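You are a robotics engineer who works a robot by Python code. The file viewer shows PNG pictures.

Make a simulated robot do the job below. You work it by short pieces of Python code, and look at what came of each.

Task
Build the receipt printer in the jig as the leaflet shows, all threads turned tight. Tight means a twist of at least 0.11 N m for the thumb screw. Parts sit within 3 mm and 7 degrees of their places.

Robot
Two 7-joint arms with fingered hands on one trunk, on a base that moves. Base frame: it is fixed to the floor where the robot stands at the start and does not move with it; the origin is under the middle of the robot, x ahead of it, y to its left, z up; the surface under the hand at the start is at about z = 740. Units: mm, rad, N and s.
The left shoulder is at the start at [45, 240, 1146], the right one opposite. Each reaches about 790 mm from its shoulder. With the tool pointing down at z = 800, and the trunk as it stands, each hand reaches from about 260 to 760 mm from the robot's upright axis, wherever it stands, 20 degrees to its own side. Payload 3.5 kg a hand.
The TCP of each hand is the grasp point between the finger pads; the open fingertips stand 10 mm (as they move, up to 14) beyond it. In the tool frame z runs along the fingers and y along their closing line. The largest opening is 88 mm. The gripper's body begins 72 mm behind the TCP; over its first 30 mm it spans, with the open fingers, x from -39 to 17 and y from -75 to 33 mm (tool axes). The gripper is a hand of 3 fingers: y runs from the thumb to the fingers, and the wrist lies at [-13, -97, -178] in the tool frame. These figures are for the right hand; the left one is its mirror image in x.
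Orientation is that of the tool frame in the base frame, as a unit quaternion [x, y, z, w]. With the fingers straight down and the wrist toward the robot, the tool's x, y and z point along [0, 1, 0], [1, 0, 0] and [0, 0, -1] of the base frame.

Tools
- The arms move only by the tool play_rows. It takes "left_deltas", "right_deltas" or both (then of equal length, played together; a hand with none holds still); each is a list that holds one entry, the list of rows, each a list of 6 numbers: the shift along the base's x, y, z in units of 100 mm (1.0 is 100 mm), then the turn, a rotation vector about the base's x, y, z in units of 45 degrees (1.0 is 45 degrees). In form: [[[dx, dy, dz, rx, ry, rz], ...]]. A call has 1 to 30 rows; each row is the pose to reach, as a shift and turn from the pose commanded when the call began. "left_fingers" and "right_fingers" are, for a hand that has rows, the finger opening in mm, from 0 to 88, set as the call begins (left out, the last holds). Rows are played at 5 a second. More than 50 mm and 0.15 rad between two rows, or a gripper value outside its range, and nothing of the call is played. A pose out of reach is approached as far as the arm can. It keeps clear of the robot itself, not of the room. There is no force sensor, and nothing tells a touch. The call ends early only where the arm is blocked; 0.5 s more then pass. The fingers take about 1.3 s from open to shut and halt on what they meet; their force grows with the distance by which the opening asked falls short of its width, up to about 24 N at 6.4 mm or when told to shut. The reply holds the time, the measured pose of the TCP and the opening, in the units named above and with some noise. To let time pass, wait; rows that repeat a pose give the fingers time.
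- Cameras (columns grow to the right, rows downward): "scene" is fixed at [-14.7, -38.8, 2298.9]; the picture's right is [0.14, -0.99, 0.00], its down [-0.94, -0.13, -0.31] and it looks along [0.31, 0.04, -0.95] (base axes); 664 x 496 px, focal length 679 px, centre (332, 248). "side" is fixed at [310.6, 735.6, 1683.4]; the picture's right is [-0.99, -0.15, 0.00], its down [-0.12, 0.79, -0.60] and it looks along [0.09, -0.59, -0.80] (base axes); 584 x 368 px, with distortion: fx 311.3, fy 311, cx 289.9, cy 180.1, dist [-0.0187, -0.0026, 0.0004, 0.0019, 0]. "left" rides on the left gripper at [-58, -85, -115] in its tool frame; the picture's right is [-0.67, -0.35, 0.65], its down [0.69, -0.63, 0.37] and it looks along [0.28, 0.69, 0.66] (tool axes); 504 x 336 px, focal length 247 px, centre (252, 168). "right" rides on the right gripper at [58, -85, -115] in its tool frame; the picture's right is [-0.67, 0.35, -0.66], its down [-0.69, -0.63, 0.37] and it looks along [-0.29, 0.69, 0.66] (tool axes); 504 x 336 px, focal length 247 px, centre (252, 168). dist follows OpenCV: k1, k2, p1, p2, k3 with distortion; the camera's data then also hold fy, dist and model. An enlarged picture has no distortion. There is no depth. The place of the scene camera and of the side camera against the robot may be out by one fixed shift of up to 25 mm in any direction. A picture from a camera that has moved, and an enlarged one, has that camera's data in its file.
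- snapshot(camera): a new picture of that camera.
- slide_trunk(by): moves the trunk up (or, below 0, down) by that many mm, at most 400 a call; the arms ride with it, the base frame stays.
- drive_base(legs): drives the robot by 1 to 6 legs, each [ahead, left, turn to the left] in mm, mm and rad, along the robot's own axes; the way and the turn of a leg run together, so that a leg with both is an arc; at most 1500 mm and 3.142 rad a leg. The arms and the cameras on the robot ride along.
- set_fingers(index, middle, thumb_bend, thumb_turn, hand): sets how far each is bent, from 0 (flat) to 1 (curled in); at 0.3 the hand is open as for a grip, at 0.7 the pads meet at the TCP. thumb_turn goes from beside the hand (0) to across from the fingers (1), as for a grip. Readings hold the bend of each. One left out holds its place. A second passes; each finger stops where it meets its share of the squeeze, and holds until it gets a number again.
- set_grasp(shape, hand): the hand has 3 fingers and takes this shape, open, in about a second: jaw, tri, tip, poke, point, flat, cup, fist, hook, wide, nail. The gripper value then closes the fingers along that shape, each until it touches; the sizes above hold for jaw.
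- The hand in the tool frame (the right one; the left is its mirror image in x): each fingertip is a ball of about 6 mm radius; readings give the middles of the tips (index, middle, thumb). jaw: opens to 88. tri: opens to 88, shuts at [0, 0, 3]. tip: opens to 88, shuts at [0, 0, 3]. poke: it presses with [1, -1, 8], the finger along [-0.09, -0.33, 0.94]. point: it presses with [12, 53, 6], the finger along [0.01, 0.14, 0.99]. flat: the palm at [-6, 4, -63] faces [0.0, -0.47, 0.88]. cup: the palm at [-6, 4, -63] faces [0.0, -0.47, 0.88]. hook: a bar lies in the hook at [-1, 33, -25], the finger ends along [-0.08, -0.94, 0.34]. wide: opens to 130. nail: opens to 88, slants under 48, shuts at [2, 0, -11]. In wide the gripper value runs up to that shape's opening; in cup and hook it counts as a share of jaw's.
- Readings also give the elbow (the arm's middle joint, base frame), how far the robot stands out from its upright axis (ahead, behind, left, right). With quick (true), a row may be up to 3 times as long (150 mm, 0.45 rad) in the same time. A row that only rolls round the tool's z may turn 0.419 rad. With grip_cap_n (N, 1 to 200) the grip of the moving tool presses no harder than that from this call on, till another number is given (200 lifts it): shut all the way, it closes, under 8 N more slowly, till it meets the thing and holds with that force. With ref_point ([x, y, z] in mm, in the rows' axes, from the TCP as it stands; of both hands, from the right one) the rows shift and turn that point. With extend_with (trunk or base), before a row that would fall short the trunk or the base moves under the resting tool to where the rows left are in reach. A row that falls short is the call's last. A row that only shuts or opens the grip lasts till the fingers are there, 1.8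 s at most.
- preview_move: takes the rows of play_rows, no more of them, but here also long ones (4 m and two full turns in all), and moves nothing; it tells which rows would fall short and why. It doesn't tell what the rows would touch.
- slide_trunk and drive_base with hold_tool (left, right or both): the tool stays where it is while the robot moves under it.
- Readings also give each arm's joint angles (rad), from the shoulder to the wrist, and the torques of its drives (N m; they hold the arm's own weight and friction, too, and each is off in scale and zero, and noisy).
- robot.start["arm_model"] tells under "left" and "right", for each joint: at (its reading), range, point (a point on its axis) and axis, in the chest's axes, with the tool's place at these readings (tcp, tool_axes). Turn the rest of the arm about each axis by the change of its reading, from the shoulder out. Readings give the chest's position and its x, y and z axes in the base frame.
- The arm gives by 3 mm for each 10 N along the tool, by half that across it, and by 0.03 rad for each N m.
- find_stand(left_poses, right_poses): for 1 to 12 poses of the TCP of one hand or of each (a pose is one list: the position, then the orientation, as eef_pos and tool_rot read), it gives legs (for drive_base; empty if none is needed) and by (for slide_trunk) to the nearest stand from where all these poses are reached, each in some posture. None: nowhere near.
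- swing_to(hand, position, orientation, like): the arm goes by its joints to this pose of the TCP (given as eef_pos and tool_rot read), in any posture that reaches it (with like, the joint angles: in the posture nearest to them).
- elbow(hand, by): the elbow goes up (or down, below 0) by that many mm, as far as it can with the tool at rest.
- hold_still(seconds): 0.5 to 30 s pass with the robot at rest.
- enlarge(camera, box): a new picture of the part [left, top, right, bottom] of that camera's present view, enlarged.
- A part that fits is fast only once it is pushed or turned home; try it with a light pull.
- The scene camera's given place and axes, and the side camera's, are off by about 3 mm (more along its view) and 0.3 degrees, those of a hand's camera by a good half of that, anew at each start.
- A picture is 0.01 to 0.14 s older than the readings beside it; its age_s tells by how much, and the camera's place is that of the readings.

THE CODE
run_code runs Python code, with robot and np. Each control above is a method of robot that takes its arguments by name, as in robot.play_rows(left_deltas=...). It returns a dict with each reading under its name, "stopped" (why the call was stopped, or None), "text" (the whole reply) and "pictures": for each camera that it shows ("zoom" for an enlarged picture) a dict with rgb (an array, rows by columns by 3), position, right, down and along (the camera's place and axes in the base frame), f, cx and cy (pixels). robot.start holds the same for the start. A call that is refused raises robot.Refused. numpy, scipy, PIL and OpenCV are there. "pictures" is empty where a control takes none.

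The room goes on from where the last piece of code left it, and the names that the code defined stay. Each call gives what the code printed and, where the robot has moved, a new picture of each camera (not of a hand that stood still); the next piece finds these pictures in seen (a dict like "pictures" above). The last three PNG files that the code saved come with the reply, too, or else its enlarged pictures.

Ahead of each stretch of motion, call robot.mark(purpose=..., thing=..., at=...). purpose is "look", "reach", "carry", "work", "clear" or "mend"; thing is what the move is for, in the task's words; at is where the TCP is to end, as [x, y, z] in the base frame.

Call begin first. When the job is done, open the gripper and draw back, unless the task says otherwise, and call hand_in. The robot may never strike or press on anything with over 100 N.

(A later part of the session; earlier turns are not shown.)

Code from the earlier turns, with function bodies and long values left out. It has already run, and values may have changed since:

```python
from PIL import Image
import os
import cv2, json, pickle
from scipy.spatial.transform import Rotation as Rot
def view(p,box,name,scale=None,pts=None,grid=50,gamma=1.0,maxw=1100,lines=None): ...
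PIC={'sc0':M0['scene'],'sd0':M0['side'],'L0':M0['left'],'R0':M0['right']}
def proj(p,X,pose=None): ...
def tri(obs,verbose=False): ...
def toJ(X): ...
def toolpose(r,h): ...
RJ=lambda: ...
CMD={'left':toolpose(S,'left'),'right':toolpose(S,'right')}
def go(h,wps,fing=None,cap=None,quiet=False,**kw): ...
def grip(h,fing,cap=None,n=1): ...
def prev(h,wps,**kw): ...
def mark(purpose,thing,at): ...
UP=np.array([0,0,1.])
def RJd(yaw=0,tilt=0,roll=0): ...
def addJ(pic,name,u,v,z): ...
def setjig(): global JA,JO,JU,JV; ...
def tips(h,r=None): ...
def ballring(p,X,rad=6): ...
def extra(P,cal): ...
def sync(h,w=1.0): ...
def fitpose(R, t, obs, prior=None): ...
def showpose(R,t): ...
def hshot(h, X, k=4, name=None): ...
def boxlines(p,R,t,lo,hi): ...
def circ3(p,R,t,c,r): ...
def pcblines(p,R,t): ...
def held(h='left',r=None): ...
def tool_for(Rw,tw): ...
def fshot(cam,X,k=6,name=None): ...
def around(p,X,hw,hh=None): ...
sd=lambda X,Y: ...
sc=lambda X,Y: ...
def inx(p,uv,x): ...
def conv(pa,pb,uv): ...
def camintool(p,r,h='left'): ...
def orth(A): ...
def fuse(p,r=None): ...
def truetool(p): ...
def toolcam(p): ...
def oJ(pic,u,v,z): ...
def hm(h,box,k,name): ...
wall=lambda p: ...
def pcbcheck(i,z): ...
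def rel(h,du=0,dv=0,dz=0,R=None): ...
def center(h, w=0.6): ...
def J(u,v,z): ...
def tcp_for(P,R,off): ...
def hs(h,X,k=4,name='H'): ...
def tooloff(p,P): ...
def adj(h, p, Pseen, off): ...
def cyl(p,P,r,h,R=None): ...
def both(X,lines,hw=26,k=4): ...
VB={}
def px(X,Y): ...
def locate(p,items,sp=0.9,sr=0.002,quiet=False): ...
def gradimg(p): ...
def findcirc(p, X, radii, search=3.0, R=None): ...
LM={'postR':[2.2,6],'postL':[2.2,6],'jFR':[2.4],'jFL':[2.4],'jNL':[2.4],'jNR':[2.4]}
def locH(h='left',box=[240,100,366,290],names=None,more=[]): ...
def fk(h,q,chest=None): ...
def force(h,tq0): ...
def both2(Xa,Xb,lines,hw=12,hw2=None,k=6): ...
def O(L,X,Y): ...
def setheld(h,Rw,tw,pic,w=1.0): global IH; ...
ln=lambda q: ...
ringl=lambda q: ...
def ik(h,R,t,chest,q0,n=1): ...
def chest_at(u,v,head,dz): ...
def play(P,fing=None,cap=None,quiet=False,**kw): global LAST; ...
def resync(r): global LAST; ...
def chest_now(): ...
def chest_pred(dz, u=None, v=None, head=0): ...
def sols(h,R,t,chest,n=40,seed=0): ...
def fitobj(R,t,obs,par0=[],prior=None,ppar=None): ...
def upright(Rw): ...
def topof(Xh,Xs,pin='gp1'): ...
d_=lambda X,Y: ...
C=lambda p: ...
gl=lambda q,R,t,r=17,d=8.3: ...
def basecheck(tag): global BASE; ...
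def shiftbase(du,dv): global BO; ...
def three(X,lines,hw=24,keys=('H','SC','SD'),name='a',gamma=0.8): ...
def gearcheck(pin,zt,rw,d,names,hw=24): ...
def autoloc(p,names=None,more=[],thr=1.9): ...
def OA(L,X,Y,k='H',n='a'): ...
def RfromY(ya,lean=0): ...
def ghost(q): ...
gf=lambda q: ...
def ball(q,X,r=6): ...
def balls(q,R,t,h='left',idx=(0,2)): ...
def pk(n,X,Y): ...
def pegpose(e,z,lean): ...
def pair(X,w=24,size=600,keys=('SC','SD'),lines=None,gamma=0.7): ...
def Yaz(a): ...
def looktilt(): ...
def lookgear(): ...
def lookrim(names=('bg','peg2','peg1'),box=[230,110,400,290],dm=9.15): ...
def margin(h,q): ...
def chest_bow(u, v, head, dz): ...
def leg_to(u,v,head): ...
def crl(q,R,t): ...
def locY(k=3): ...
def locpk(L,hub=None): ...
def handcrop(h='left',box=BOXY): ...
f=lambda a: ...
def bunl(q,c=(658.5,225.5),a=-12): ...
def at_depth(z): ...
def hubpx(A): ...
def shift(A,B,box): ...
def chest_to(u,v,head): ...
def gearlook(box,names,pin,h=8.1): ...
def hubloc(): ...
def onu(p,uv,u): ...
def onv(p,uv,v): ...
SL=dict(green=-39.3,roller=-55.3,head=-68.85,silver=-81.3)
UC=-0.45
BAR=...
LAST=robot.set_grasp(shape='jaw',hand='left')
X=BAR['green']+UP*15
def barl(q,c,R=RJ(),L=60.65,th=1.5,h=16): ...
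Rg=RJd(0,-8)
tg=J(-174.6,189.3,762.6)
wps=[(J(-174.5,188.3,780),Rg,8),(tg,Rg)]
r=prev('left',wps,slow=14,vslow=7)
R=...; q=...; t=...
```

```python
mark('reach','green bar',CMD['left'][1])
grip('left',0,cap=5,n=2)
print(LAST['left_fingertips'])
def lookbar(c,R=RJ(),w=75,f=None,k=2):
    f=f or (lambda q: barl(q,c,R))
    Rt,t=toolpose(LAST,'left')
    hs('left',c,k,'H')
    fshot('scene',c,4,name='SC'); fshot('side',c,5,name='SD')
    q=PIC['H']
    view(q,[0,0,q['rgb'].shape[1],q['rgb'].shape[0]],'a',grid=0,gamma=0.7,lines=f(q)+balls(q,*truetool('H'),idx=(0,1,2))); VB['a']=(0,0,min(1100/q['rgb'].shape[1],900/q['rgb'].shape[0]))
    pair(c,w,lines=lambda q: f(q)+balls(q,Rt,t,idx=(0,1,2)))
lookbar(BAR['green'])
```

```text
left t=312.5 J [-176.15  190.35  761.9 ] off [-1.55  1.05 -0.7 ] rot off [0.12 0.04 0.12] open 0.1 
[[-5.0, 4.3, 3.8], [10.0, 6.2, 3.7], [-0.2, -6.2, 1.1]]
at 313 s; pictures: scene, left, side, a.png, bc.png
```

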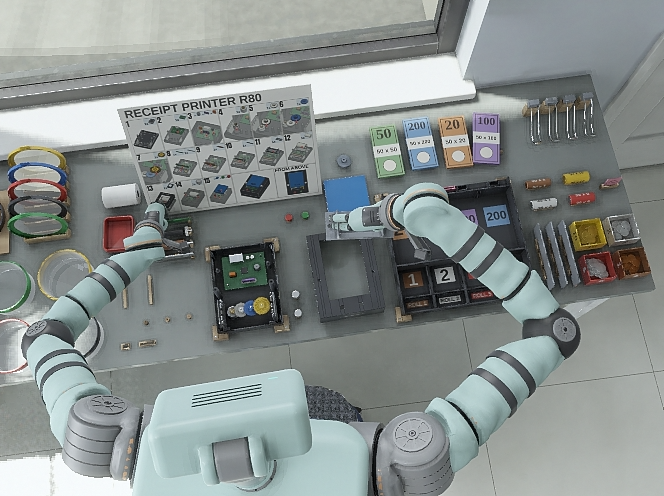

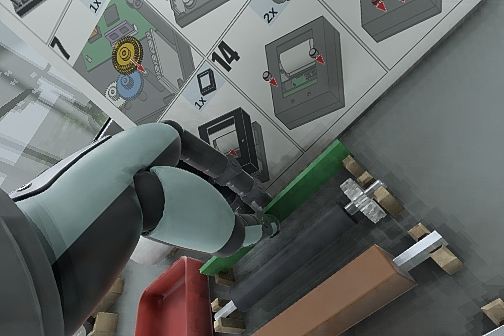

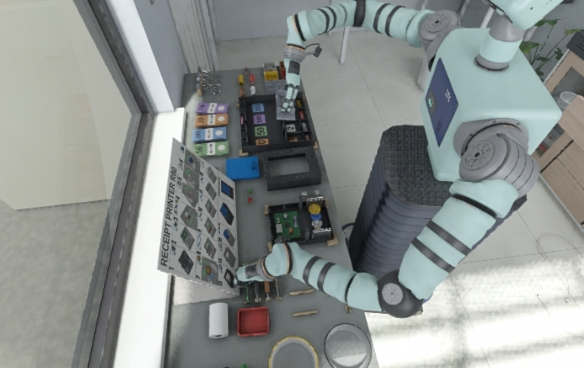

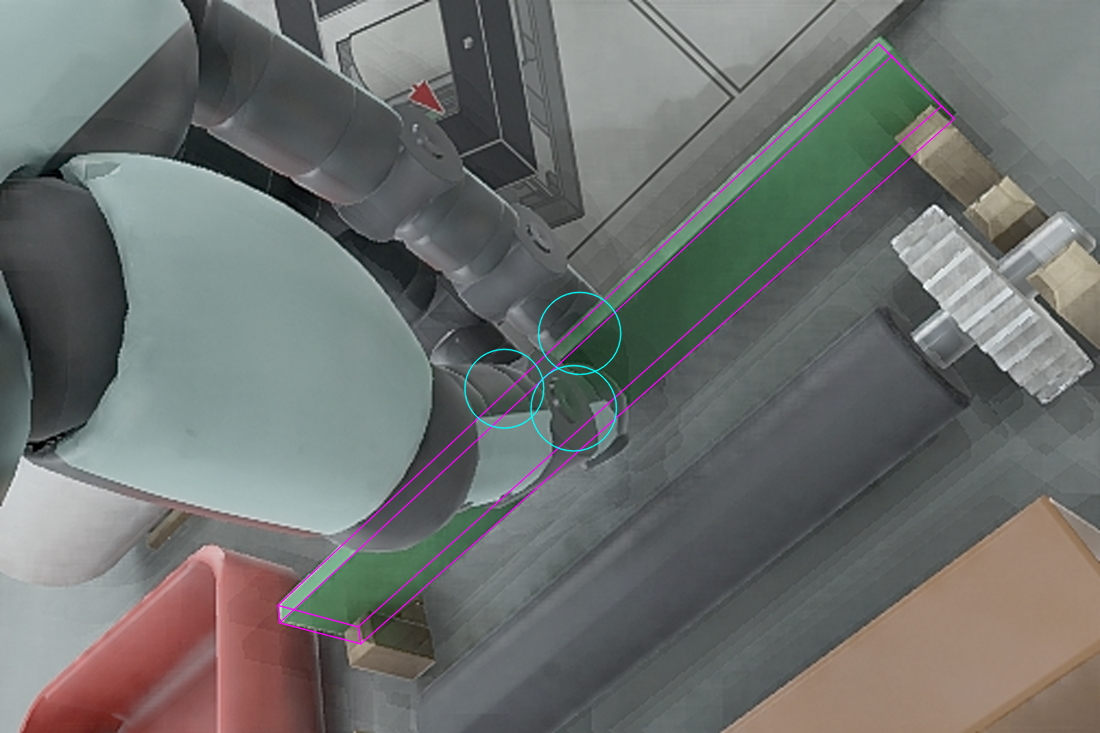

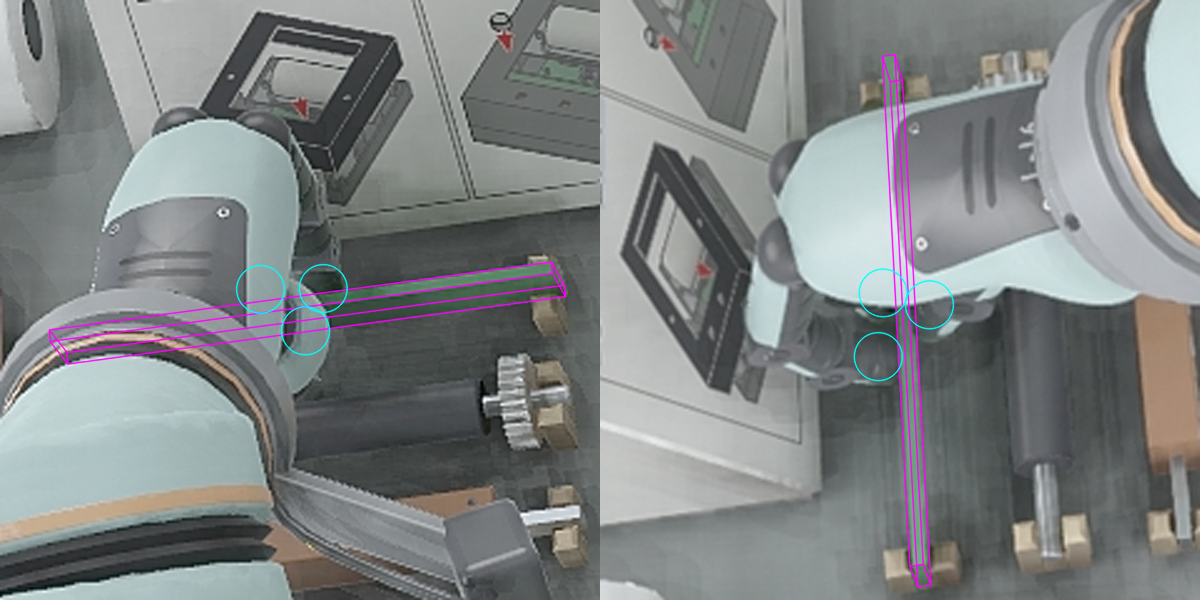

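```python
R,t=truetool('H')
IH=(R.T@RJ(),R.T@(BAR['green']-t)); print(IH[1])
tc=CMD['left'][1]; c=toJ(tc)
Rh=RJd(0,-3)
tg=J(UC-0.5,SL['green'],827)
wps=[(J(c[0],c[1],790),Rg,10),(J(c[0]+20,c[1]-35,848),Rg,30),(J(UC-0.5,SL['green'],852),Rh,18),(tg,Rh)]
r=prev('left',wps,slow0=12,slow=10,vslow=8)
if 'every row' in r['text']:
    mark('carry','green bar',tg)
    go('left',wps,slow0=12,slow=10,vslow=8)
    print(LAST['left_fingertips'])
    Rw,tw=held('left'); showpose(Rw,tw)
    lookbar(tw,Rw)
```

```text
[-0.76  0.06 -1.74]
14 rows: every row is in reach
left fingertips at the last pose, as now bent (base frame): [[340.0, 206.0, 823.0], [336.0, 221.0, 823.0], [328.0, 208.0, 824.0]]
left t=315.7 J [ -1.97 -40.55 827.  ] off [-1.02 -1.25  0.  ] rot off [0.28 0.01 0.23] open 0.1 
[[-6.2, 5.1, 3.3], [9.8, 4.8, 4.3], [0.9, -6.6, 3.4]]
J [ -1.22 -40.59 828.74] rot [-4.84 -0.11  0.09]
at 316 s; pictures: scene, left, side, a.png, bc.png
```

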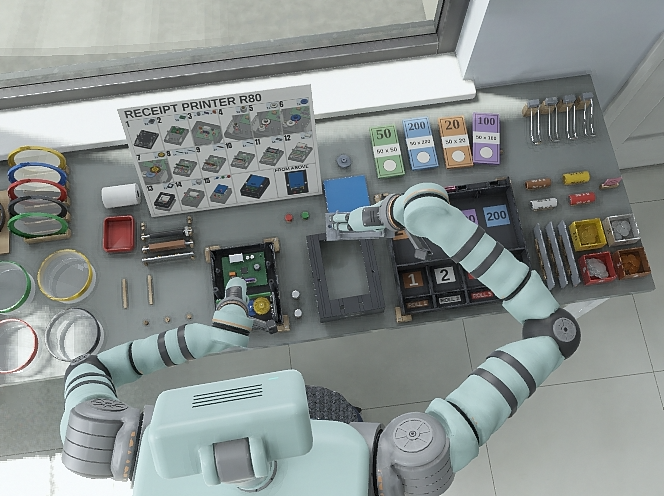

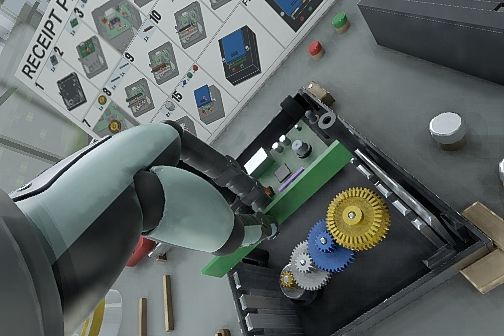

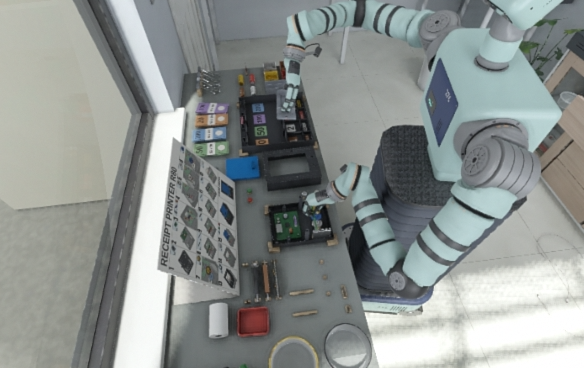

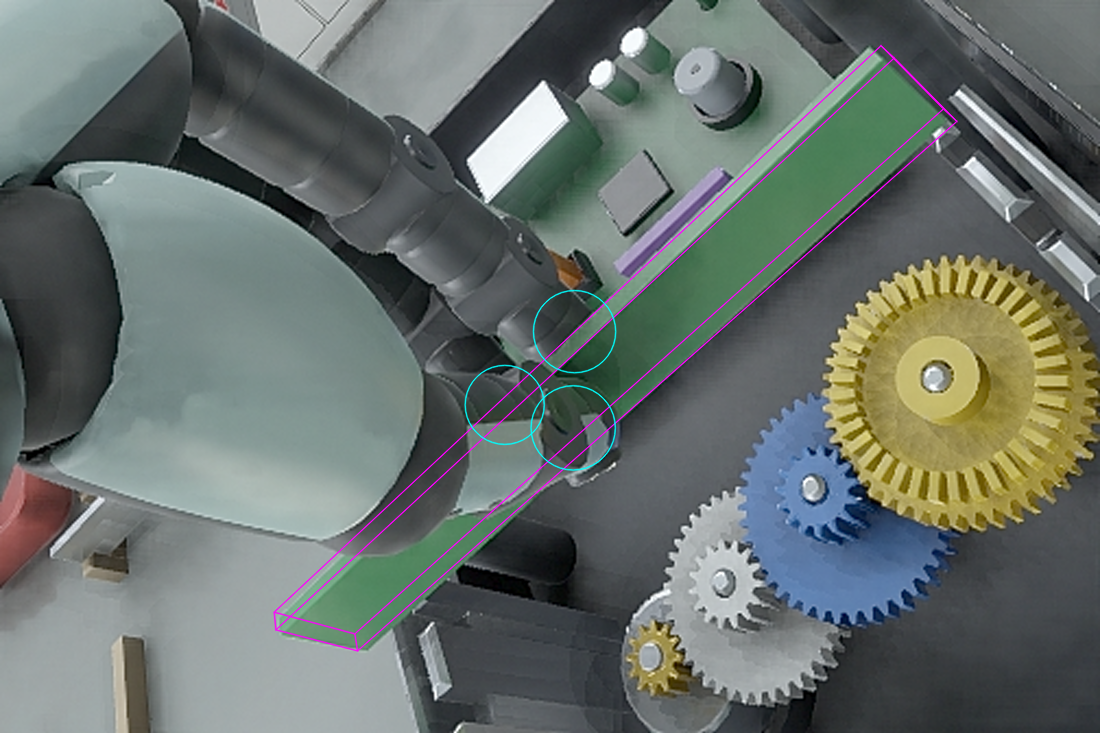

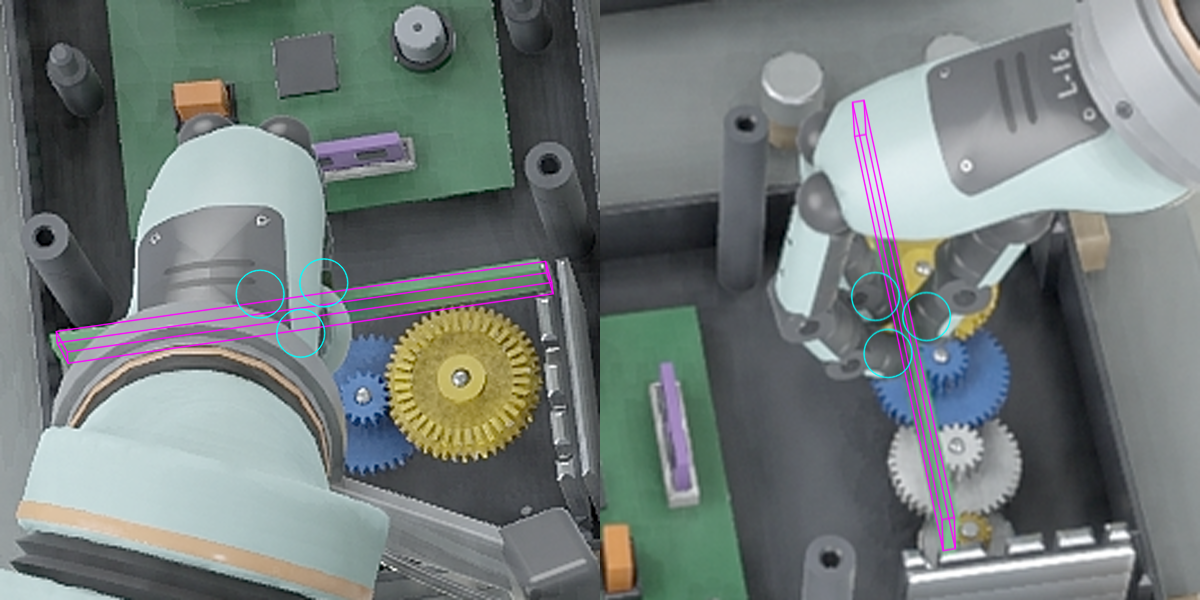

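```python
PAN=[]
def panels(items,lines=None,name='a',size=400,cols=3,gamma=0.7):
    global PAN,PANG
    PAN=[]; ims=[]; PANG=(size,cols)
    for k,X,hw in items:
        q=PIC[k]; c=proj(q,X); w=hw*q['f']/np.linalg.norm(X-q['position']); w=int(round(w)); l,t=int(round(c[0]-w)),int(round(c[1]-w))
        sc=size/(2*w); view(q,[l,t,l+2*w,t+2*w],'t',scale=sc,grid=0,gamma=gamma,lines=lines(q) if lines else None)
        im=cv2.resize(np.array(Image.open('t.png')),(size,size)); im[-1]=0; im[:,-1]=0; cv2.putText(im,k,(3,12),0,0.4,(255,255,0),1); ims.append(im); PAN.append((k,l,t,sc))
    os.remove('t.png')
    while len(ims)%cols: ims.append(np.zeros_like(ims[0]))
    Image.fromarray(np.vstack([np.hstack(ims[i:i+cols]) for i in range(0,len(ims),cols)])).save(name+'.png')
def PK(L,X,Y):
    size,cols=PANG; i=int(Y//size)*cols+int(X//size); k,l,t,sc=PAN[i]
    return (k,L,np.array([l+(X%size+0.5)/sc,t+(Y%size+0.5)/sc]))
print(LM)
hm('left',[190,100,420,310],4,'H'); PIC['H']['perr']=autoloc('H')
fshot('scene',tw,6,name='SC'); fshot('side',tw,6,name='SD')
print(toJ(truetool('H')[1]))
eL=tw+Rw@[-60,0,-10]; eR=tw+Rw@[60,0,-10]
panels([(k,e,16) for e in (eL,eR) for k in('H','SC','SD')])
```

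```text
{'postR': [2.2, 6], 'postL': [2.2, 6], 'jFR': [2.4], 'jFL': [2.4], 'jNL': [2.4], 'jNR': [2.4], 'gp1': [1.1, 1.9], 'gp2': [1.1, 1.9], 'gp3': [1.1, 1.9], 'bg': [2.2], 'wg2': [2.2], 'peg1': [1.8], 'peg2': [1.8], 'peg3': [1.8], 'peg1s': [5.0], 'peg2s': [5.0], 'peg3s': [5.0], 'yg': [2.2, 6]}
[('postR', 2.5), ('postL', 1.5), ('jFL', 2.4), ('gp1', 2.5), ('gp2', 2.5), ('gp3', 3.0)]
perr [-4.19  1.32  2.45] [-1.1   0.26 -0.87] res [-0.3 -0.2  0.5 -0.1 -0.1  1.2 -0.4 -0.4  0.3  0.2]
[ -4.15 -38.88 827.04]
at 316 s; pictures: a.png
```

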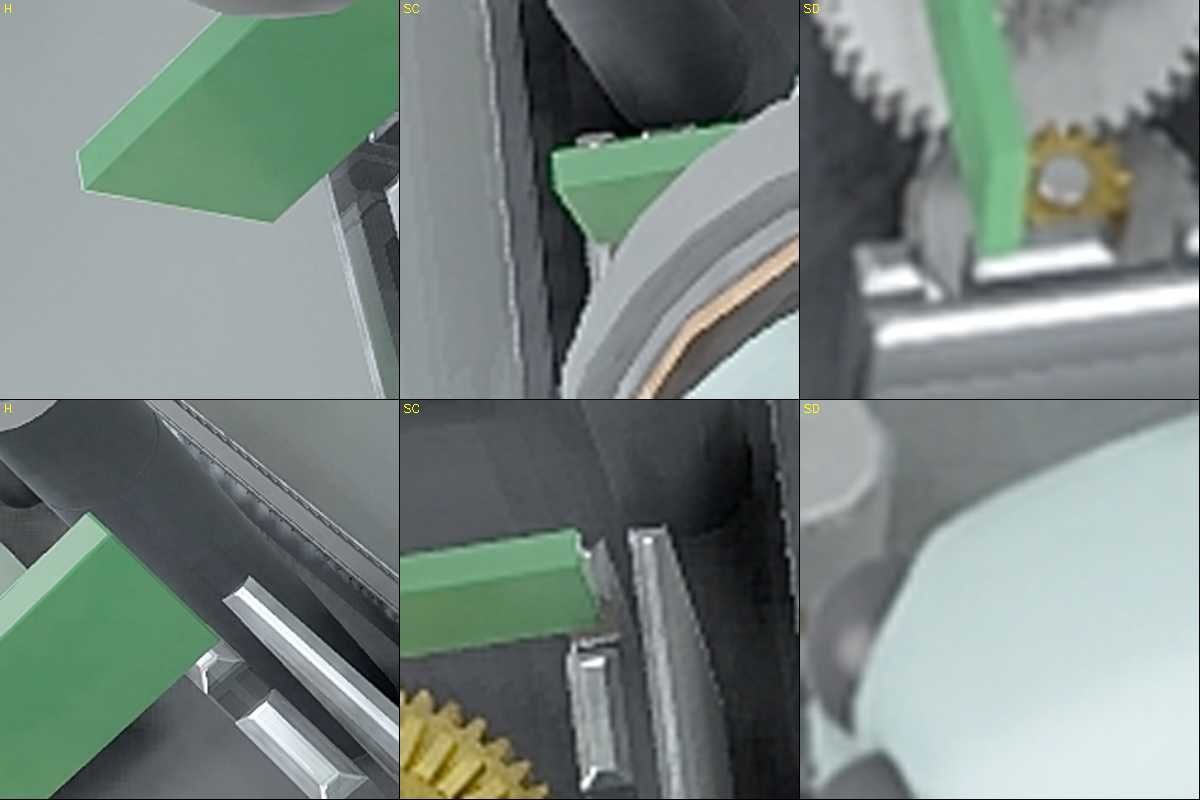

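```python
PIC['H']['perr']=autoloc('H',['postR','gp1','gp2','gp3'])
print(toJ(truetool('H')[1]))
def C(sx,sy,z): return lambda p: (sx*p[0],sy*1.5,z)
obs=[PK(C(-1,1,0),77,151),PK(C(-1,-1,0),84,189),PK(C(-1,-1,-16),274,222),PK(C(1,1,0),89,513),PK(C(1,-1,0),108,532),PK(C(1,-1,-16),221,640),
PK(C(-1,1,0),552,154),PK(C(-1,-1,0),555,189),PK(C(-1,-1,-16),592,245),PK(C(1,1,0),575,528),PK(C(1,-1,0),580,563),PK(C(1,-1,-16),601,625),
PK(C(-1,1,0),993,152),PK(C(-1,-1,0),1028,150),PK(C(-1,1,-16),980,255),PK(C(-1,-1,-16),1017,252)]
Rw,tw=fitobj(Rw,tw,obs,[60.65],ppar=[1])
R2,t2=fitobj(Rw,tw,obs[6:],[60.65],ppar=[1])
def slotl(q,v,w=3.5,floor=793.1):
    out=[]
    for u0,u1 in((-59.2-0.45,-55.4),(54.6,59.2-0.45)):
        for s in(-1,1):
            out.append((proj(q,np.array([J(u0,v+s*w/2,802),J(u1,v+s*w/2,802),J(u1,v+s*w/2,floor),J(u0,v+s*w/2,floor),J(u0,v+s*w/2,802)])),(255,255,0)))
    return out
panels([(k,e,16) for e in (eL,eR) for k in('H','SC','SD')],lines=lambda q: barl(q,tw,Rw)+slotl(q,SL['green']))
```

```text
[('postR', 2.5), ('gp1', 2.5), ('gp2', 2.5), ('gp3', 3.0)]
perr [-0.3  -0.23  1.97] [-0.01 -0.02  0.09] res [-0.1 -0.1  0.2  0.4 -0.4 -0.8  0.2  0.1]
[ -3.67 -40.27 828.44]
res/sigma [ 2.6 -0.4  1.6 -0.1 -4.9  1.7 -0.6 -0.1  2.2  1.6 -1.6 -2.7  0.7 -1.4  0.9 -0.9  1.2 -0.4 -0.6  0.5 -0.7  0.9 -0.1  0.3 -1.5  2.5 -0.4  1.2  1.5 -0.7  1.7 -1.7] par [60.54]
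J [ -2.54 -40.79 830.2 ] rot [-3.   -1.21  0.45]
res/sigma [ 0.5 -0.9  0.8 -0.3 -0.2 -1.2  0.3  0.4  0.3  0.9 -0.6 -1.3 -0.4  1.7  0.6  0.4  1.  -0.1  1.2 -1. ] par [60.59]
J [ -2.49 -40.64 829.37] rot [-1.46 -0.12  0.83]
at 316 s; pictures: a.png
```

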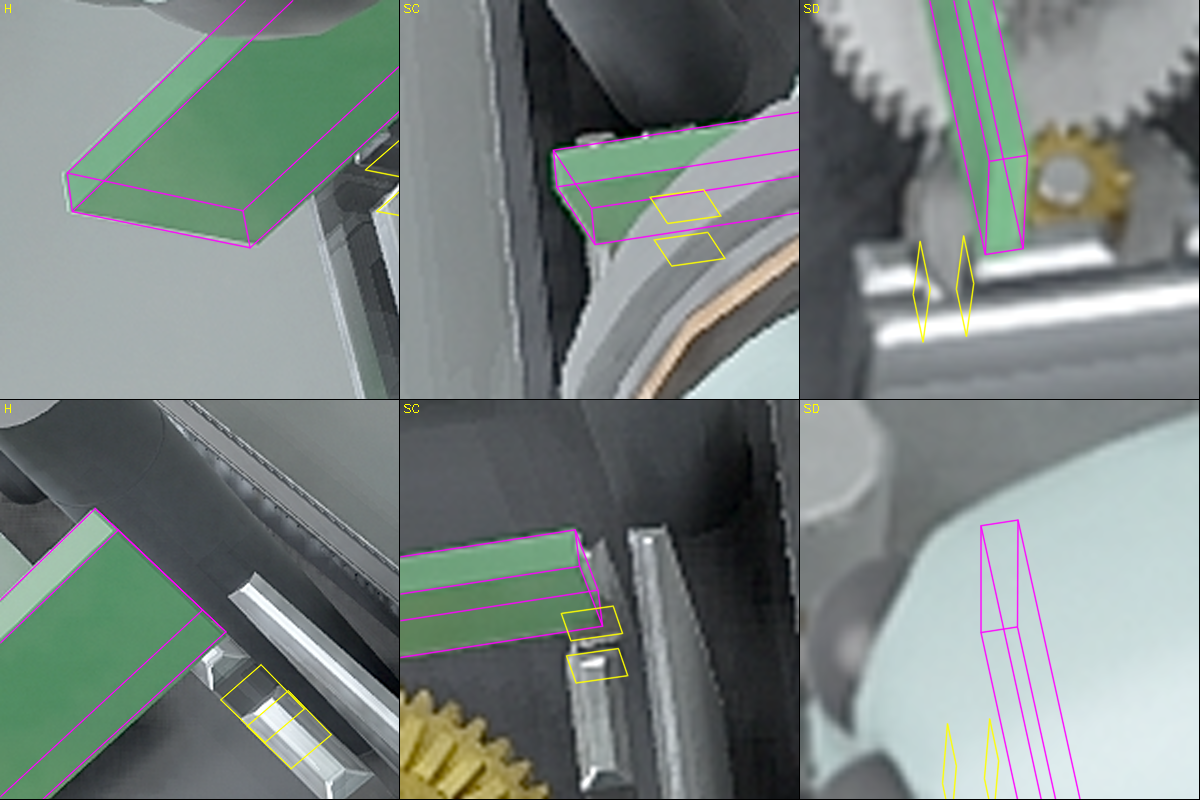

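```python
def Rj(rx=0,ry=0,rz=0): return RJ()@Rot.from_rotvec(np.radians([rx,ry,rz])).as_matrix()
def shiftto(h,Rw,tw,Rg_,tg_,gain=1.0):
    # move the command so that a held thing goes from (Rw,tw) to (Rg_,tg_)
    Rc,tc=CMD[h]; dR=Rg_@Rw.T; d=RJ().T@(tg_-tw); d[:2]*=gain
    return (tw+RJ()@d+dR@(tc-tw),dR@Rc)
Rw,tw=Rj(-2.2,-0.5,0.65),J(-2.5,-40.7,829.6)
p=shiftto('left',Rw,tw,RJ(),J(UC,SL['green'],821.3),gain=0.8)
Rt0,tt0=toolpose(LAST,'left'); IH=(Rt0.T@Rw,Rt0.T@(tw-tt0))
mark('carry','green bar',p[0])
go('left',[p],slow=10,vslow=4)
Rw,tw=held('left'); showpose(Rw,tw)
def endshots(Rw,tw,f,z=-10,hw=14,L=60):
    hm('left',[190,100,420,310],4,'H')
    fshot('scene',tw,6,name='SC'); fshot('side',tw,6,name='SD')
    eL=tw+Rw@[-L,0,z]; eR=tw+Rw@[L,0,z]
    panels([(k,e,hw) for e in (eL,eR) for k in('H','SC','SD')],lines=f)
endshots(Rw,tw,lambda q: barl(q,tw,Rw)+slotl(q,SL['green']))
```

```text
left t=316.8 J [ -0.16 -39.74 817.9 ] off [-0.85 -1.64 -0.84] rot off [ 0.1  -0.11 -0.08] open 0.1 
J [ -0.68 -39.97 820.5 ] rot [-0.18 -0.1  -0.3 ]
at 317 s; pictures: scene, left, side, a.png
```

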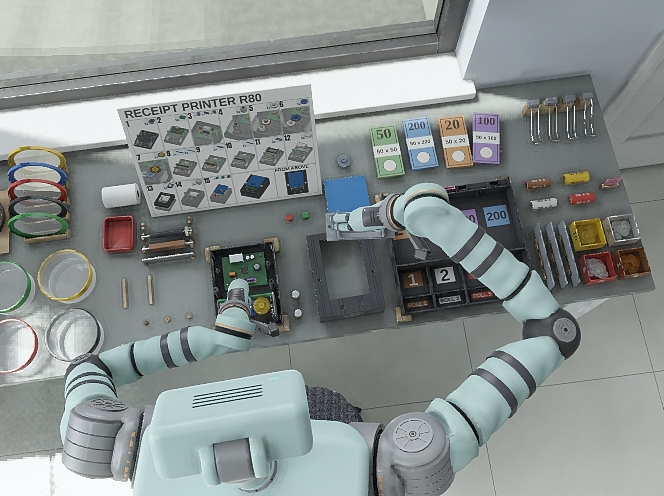

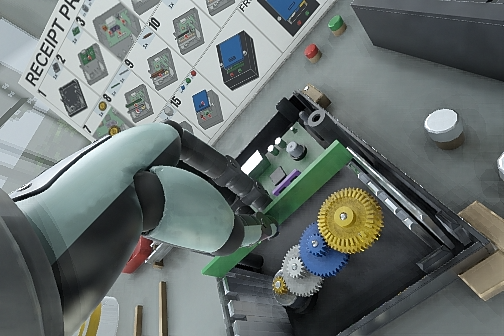

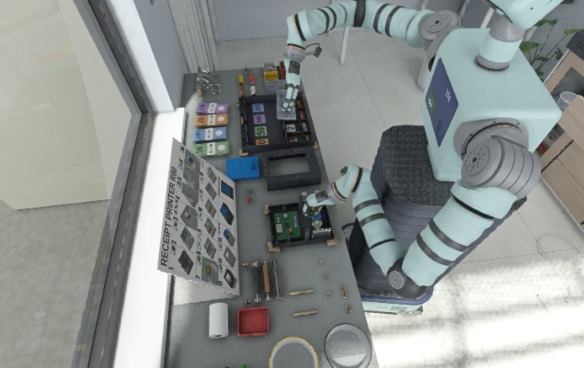

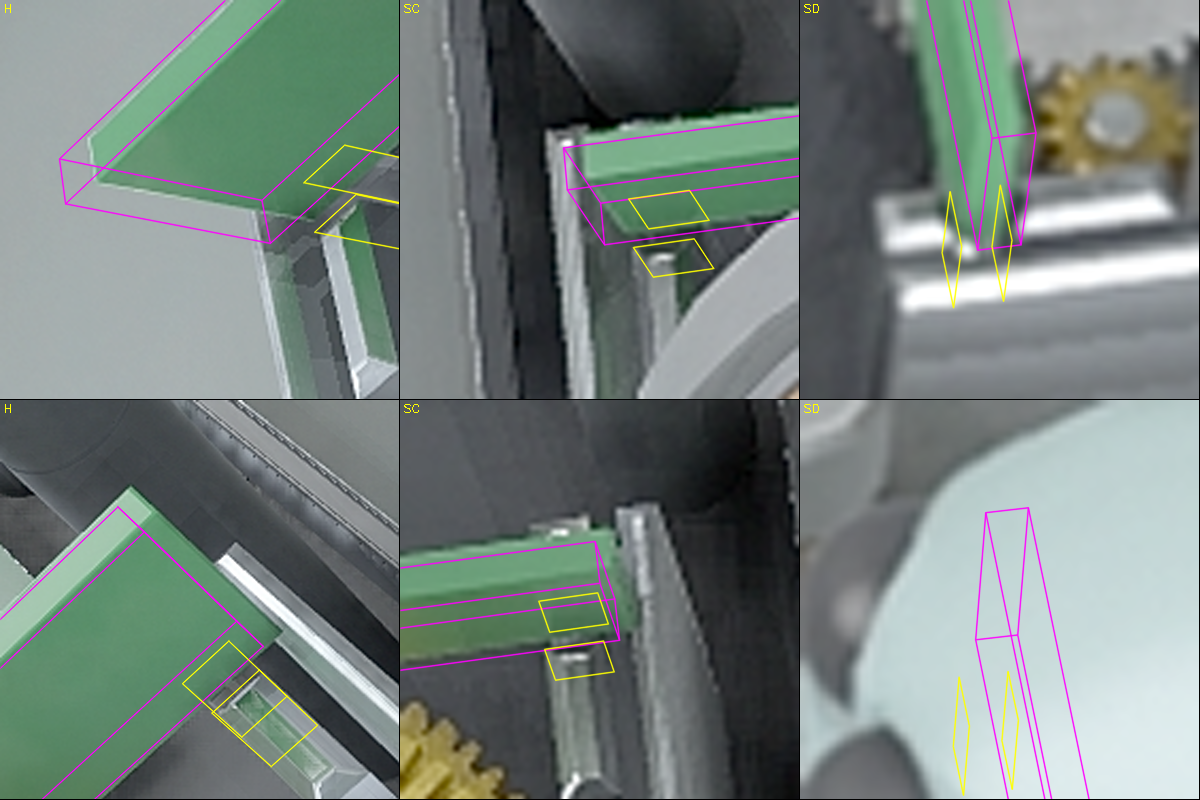

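```python
obs=[PK(C(-1,1,0),584,141),PK(C(-1,-1,0),587,181),PK(C(-1,-1,-16),622,234),PK(C(1,1,0),612,528),PK(C(1,-1,0),617,570),PK(C(1,-1,-16),636,629),
PK(C(-1,1,0),978,127),PK(C(-1,-1,0),1021,124),PK(C(-1,1,-16),963,242),PK(C(-1,-1,-16),1005,238)]
Rw,tw=fitobj(Rw,tw,obs,[60.6],prior=[5,5,5,.03,.01,.03],ppar=[.3])
R,t=truetool('H'); IH=(R.T@Rw,R.T@(tw-t)); print(toJ(t),IH[1])
d=toJ(tw)
p1=rel('left',0.8*(UC-d[0]),0.7*(SL['green']-d[1]),-1.0)
p2=rel('left',0.8*(UC-d[0]),0.7*(SL['green']-d[1]),808.6-d[2])
mark('carry','green bar',p2[0])
go('left',[p1+(0.5,),p2],slow=20,vslow=3)
hs('left',tw,2,'H'); R,t=truetool('H'); Rw,tw=R@IH[0],R@IH[1]+t; showpose(Rw,tw)
seat=J(UC,SL['green'],809.1)
endshots(RJ(),seat,lambda q: barl(q,seat,RJ())+slotl(q,SL['green']),z=-6)
```

```text
res/sigma [-0.3 -0.5  0.   0.   0.3  0.3  0.   0.3  0.   0.2 -0.1 -0.5 -0.1  0.6  0.1 -0.1 -0.1 -0.1  0.2 -0.4] par [60.62]
J [  0.58 -39.12 819.3 ] rot [ 0.05  0.1  -0.12]
[ -0.3  -38.96 818.16] [-0.88 -0.04 -1.15]
left t=317.9 J [ -1.48 -39.24 808.  ] off [-1.33 -1.02 -0.04] rot off [ 0.1  -0.11 -0.08] open 1.0 
J [ -0.92 -39.37 809.13] rot [ 0.03  0.07 -0.16]
at 318 s; pictures: scene, left, side, a.png
```

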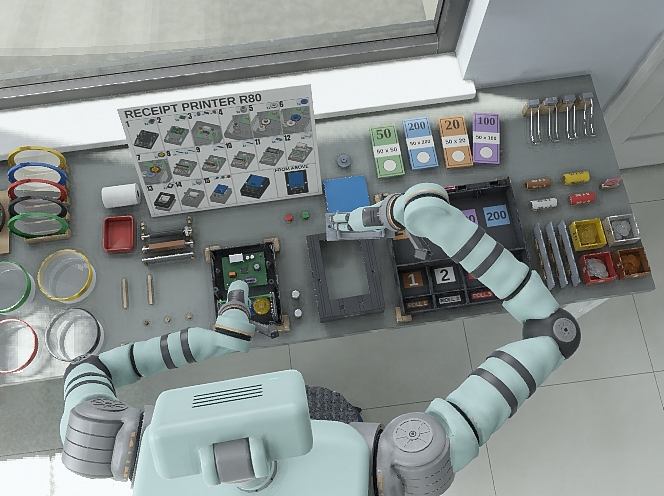

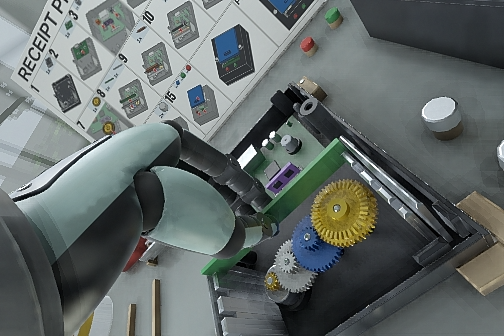

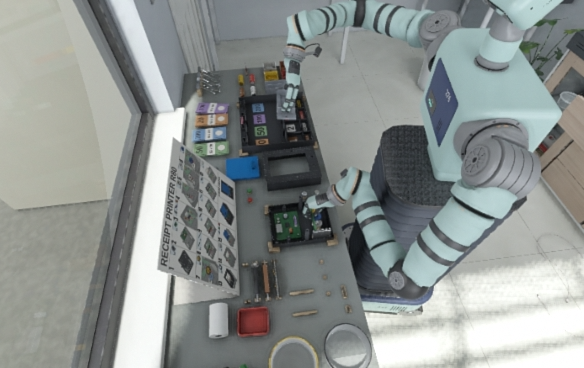

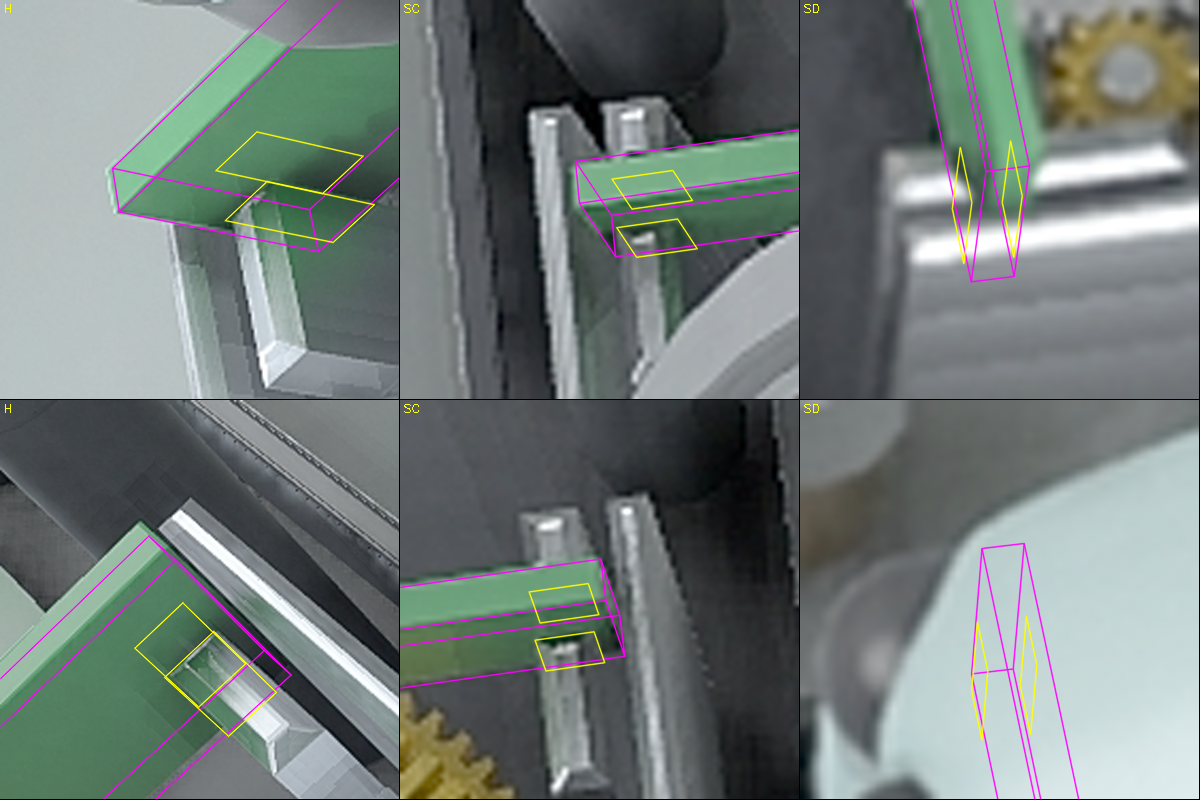

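```python
p=rel('left',0.2,0.5,-2.5)
mark('work','green bar',p[0])
go('left',[p],slow=20,vslow=2)
print(LAST['left_fingertips'])
endshots(RJ(),seat,lambda q: barl(q,seat,RJ()),z=-6)
R,t=truetool('H'); Rw,tw=R@IH[0],R@IH[1]+t; showpose(Rw,tw)
```

```text
left t=318.5 J [ -1.6  -39.31 806.2 ] off [-1.66 -1.58  0.66] rot off [ 0.16 -0.2  -0.08] open 1.4 
[[-6.2, 5.1, 3.3], [8.9, 5.0, 3.4], [0.1, -6.6, 2.4]]
J [ -1.14 -39.32 807.49] rot [ 0.11  0.05 -0.1 ]
at 318 s; pictures: scene, side, a.png
```

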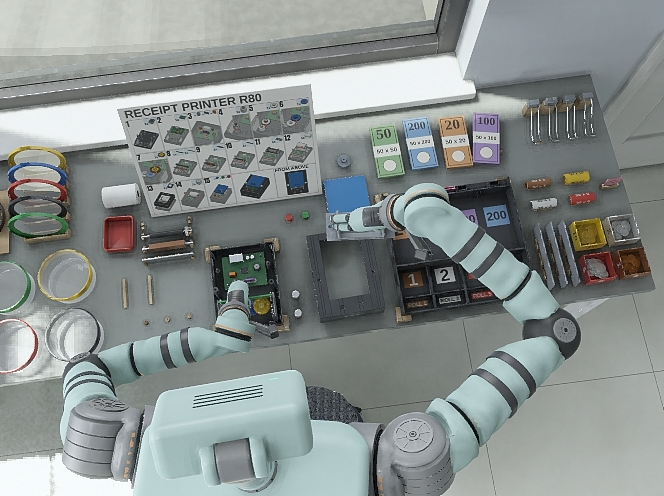

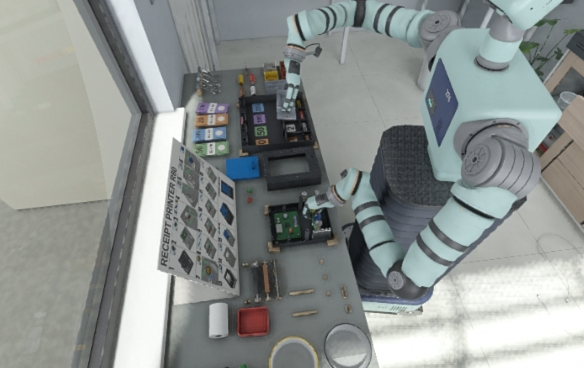

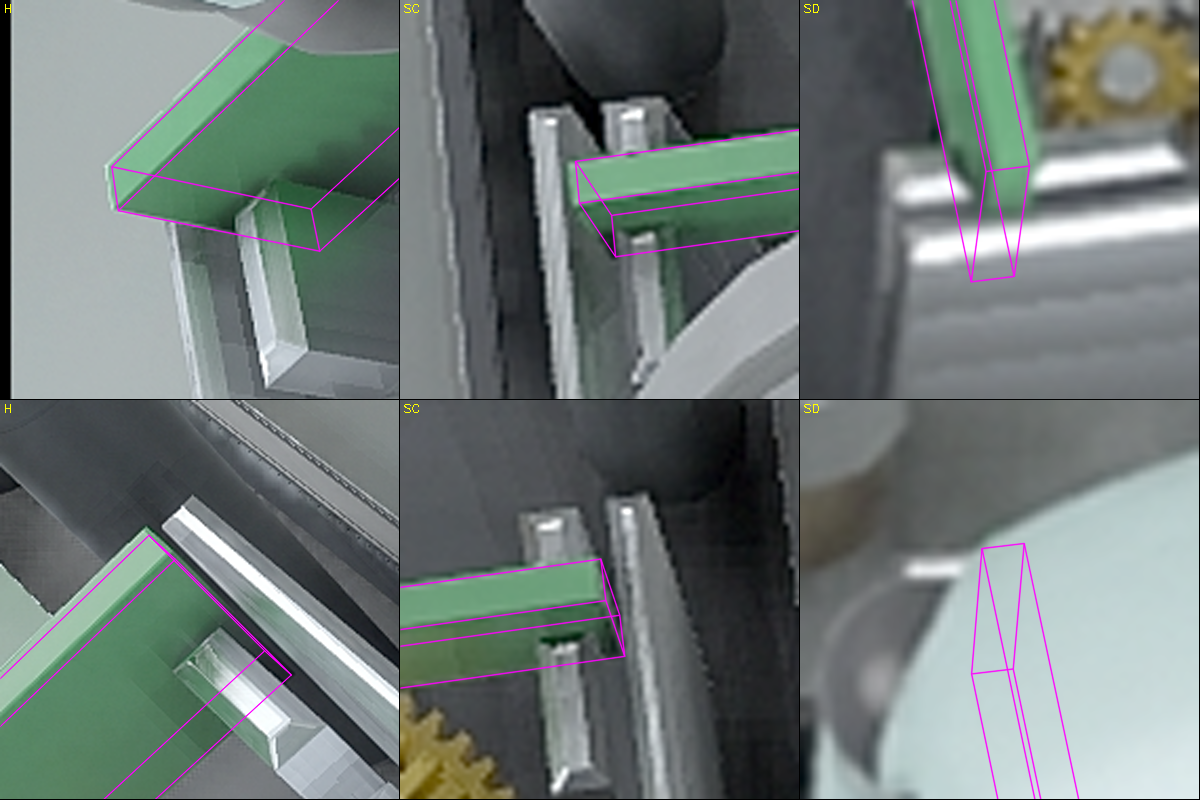

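```python
print(toJ(tri([('SC',PK(0,568,165)[2]),('SD',PK(0,993,160)[2])],True)),toJ(tri([('SC',PK(0,571,206)[2]),('SD',PK(0,1040,156)[2])],True)))
fshot('scene',BAR['head'],6,name='a1'); fshot('side',BAR['head'],6,name='a2')
pair(BAR['head']-JV*10,72,keys=('a1','a2'),lines=lambda q: barl(q,BAR['silver']))
print([k for k in PIC.keys()])
```

```text
[316.84 266.21 810.76] res [ 0.1 -0.3  0.4  0.2]
[313.9  265.43 810.88] res [ 0.  -0.   0.1  0. ]
[-61.33 -38.36 810.76] [-61.43 -41.4  810.88]
['sc0', 'sd0', 'L0', 'R0', 'sc0b', 'sd0b', 'L1', 'sd1', 'sc1', 'sd1b', 'L2', 'L3', 'L4', 'sd4', 'sc4', 'L4b', 'L5', 'sd5', 'sc5', 'L6', 'sd6', 'sc6', 'L6b', 'L7', 'sd7', 'sc7', 'L8', 'sd8', 'sc8', 'L9', 'sd9', 'sc9', 'L9b', 'H', 'scA', 'sdA', 'LA', 'SD', 'HW', 'SC', 'scB', 'sdB', 'scC', 'sdC', 'scD', 'sdD', 'Lwg', 'sdR', 'scR', 'L10', 'Lbg', 'scE', 'sdE', 'scF', 'sdF', 'LwF', 'Z', 'scG', 'sdG', 'SCp', 'SDp', 'SCw', 'SDw', 'SCy', 'SDy', 'SCc', 'SDc', 'ft', 'bs', 'fl', 'c_mech', 'd_mech', 'c_back', 'd_back', 'c_bars', 'd_bars', 'c_roll', 'd_roll', 'c_lid', 'd_lid', 'c_scr', 'd_scr', 'c_btn', 'd_btn', 'c_sign', 'd_sign', 'c_cov', 'd_cov', 'SC2', 'SD2', 'PL', 'PR', 'a1', 'a2']
at 318 s; pictures: bc.png
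```

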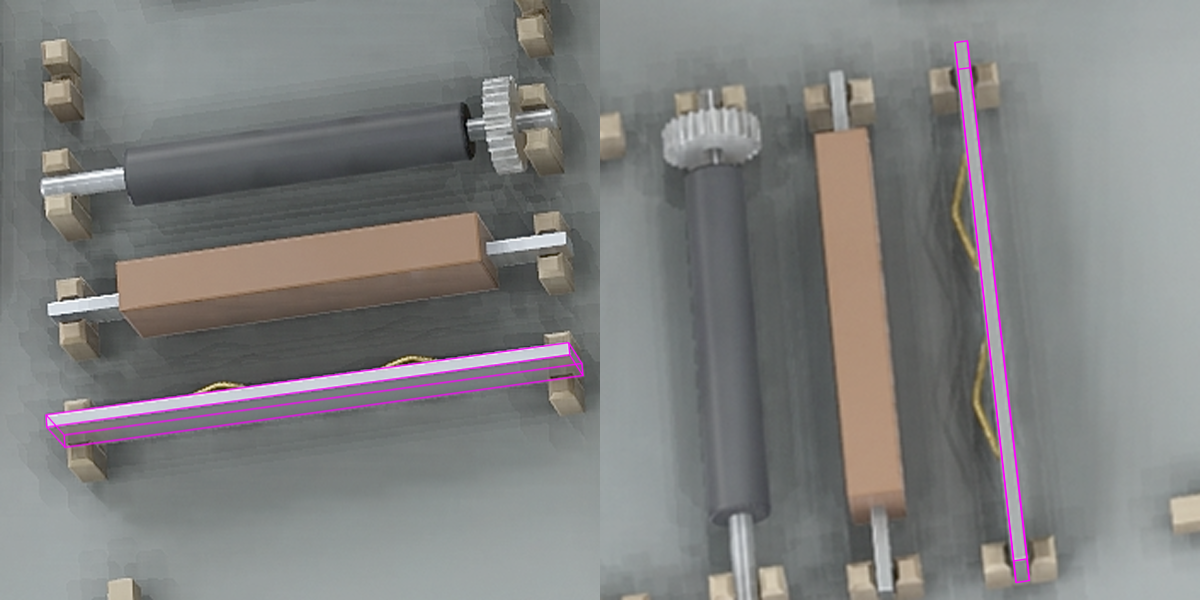

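```python
X=J(-55.4,-50,795)
hs('left',X,6,'H')
q=PIC['H']
view(q,[0,0,q['rgb'].shape[1],q['rgb'].shape[0]],'a',grid=0,gamma=0.5)
view(q,[0,0,q['rgb'].shape[1],q['rgb'].shape[0]],'b',grid=0,gamma=0.5,lines=slotl(q,SL['green'])+slotl(q,SL['head'])+slotl(q,SL['roller'],5.4,795.3)+barl(q,J(-0.8,-39.6,810.8)))
```

```text
at 318 s; pictures: a.png, b.png
```

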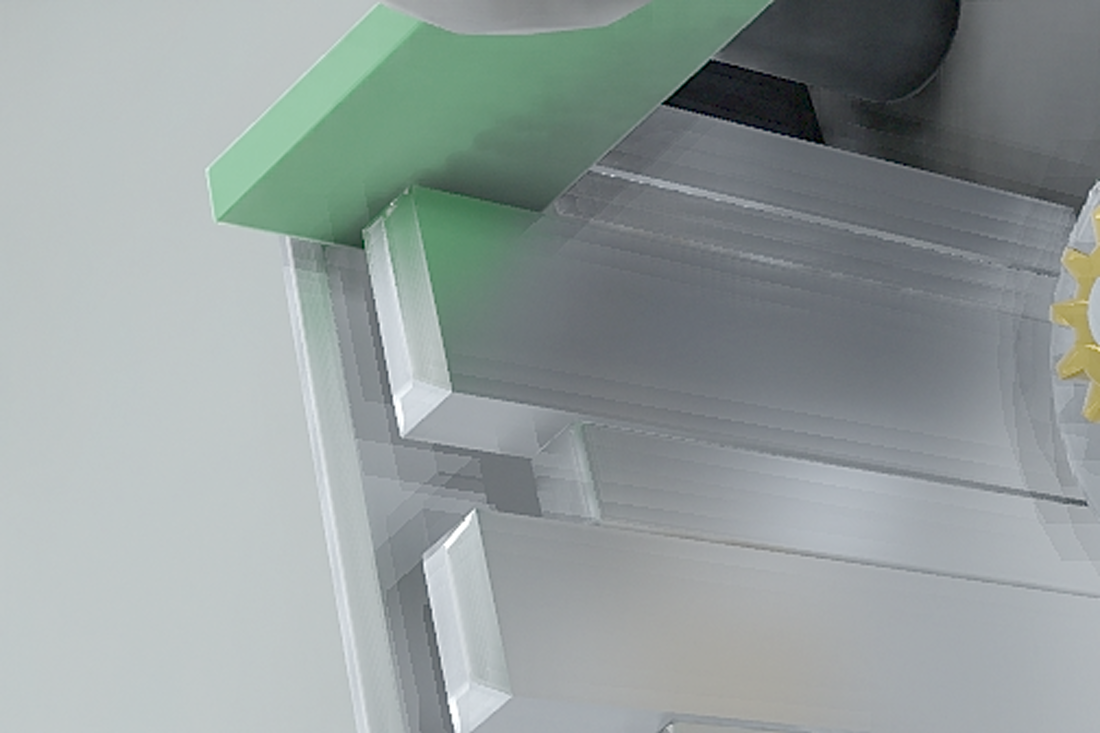

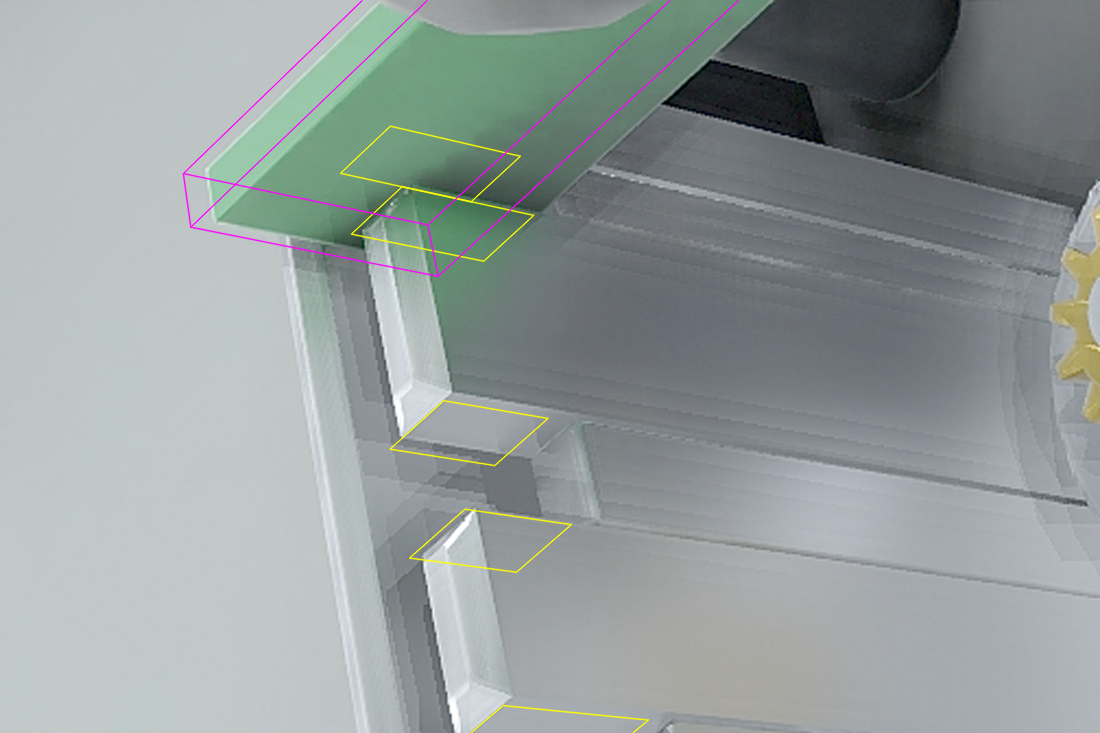

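```python
def enh(q,box,name,scale):
    l,t,r,b=[int(x) for x in box]; im=q['rgb'][t:b,l:r].astype(float); lo,hi=np.percentile(im,[1,99])
    im=np.clip((im-lo)/(hi-lo),0,1)*255; Image.fromarray(cv2.resize(im.astype(np.uint8),None,fx=scale,fy=scale,interpolation=cv2.INTER_CUBIC)).save(name+'.png')
ims=[hs('left',X,6,'H')['rgb'].astype(float) for i in range(4)]
q=dict(PIC['H']); q['rgb']=np.mean(ims,0)
s=1100/q['rgb'].shape[1]
enh(q,np.array([480,120,720,290])/s,'a',9)
```

```text
at 318 s; pictures: a.png
```

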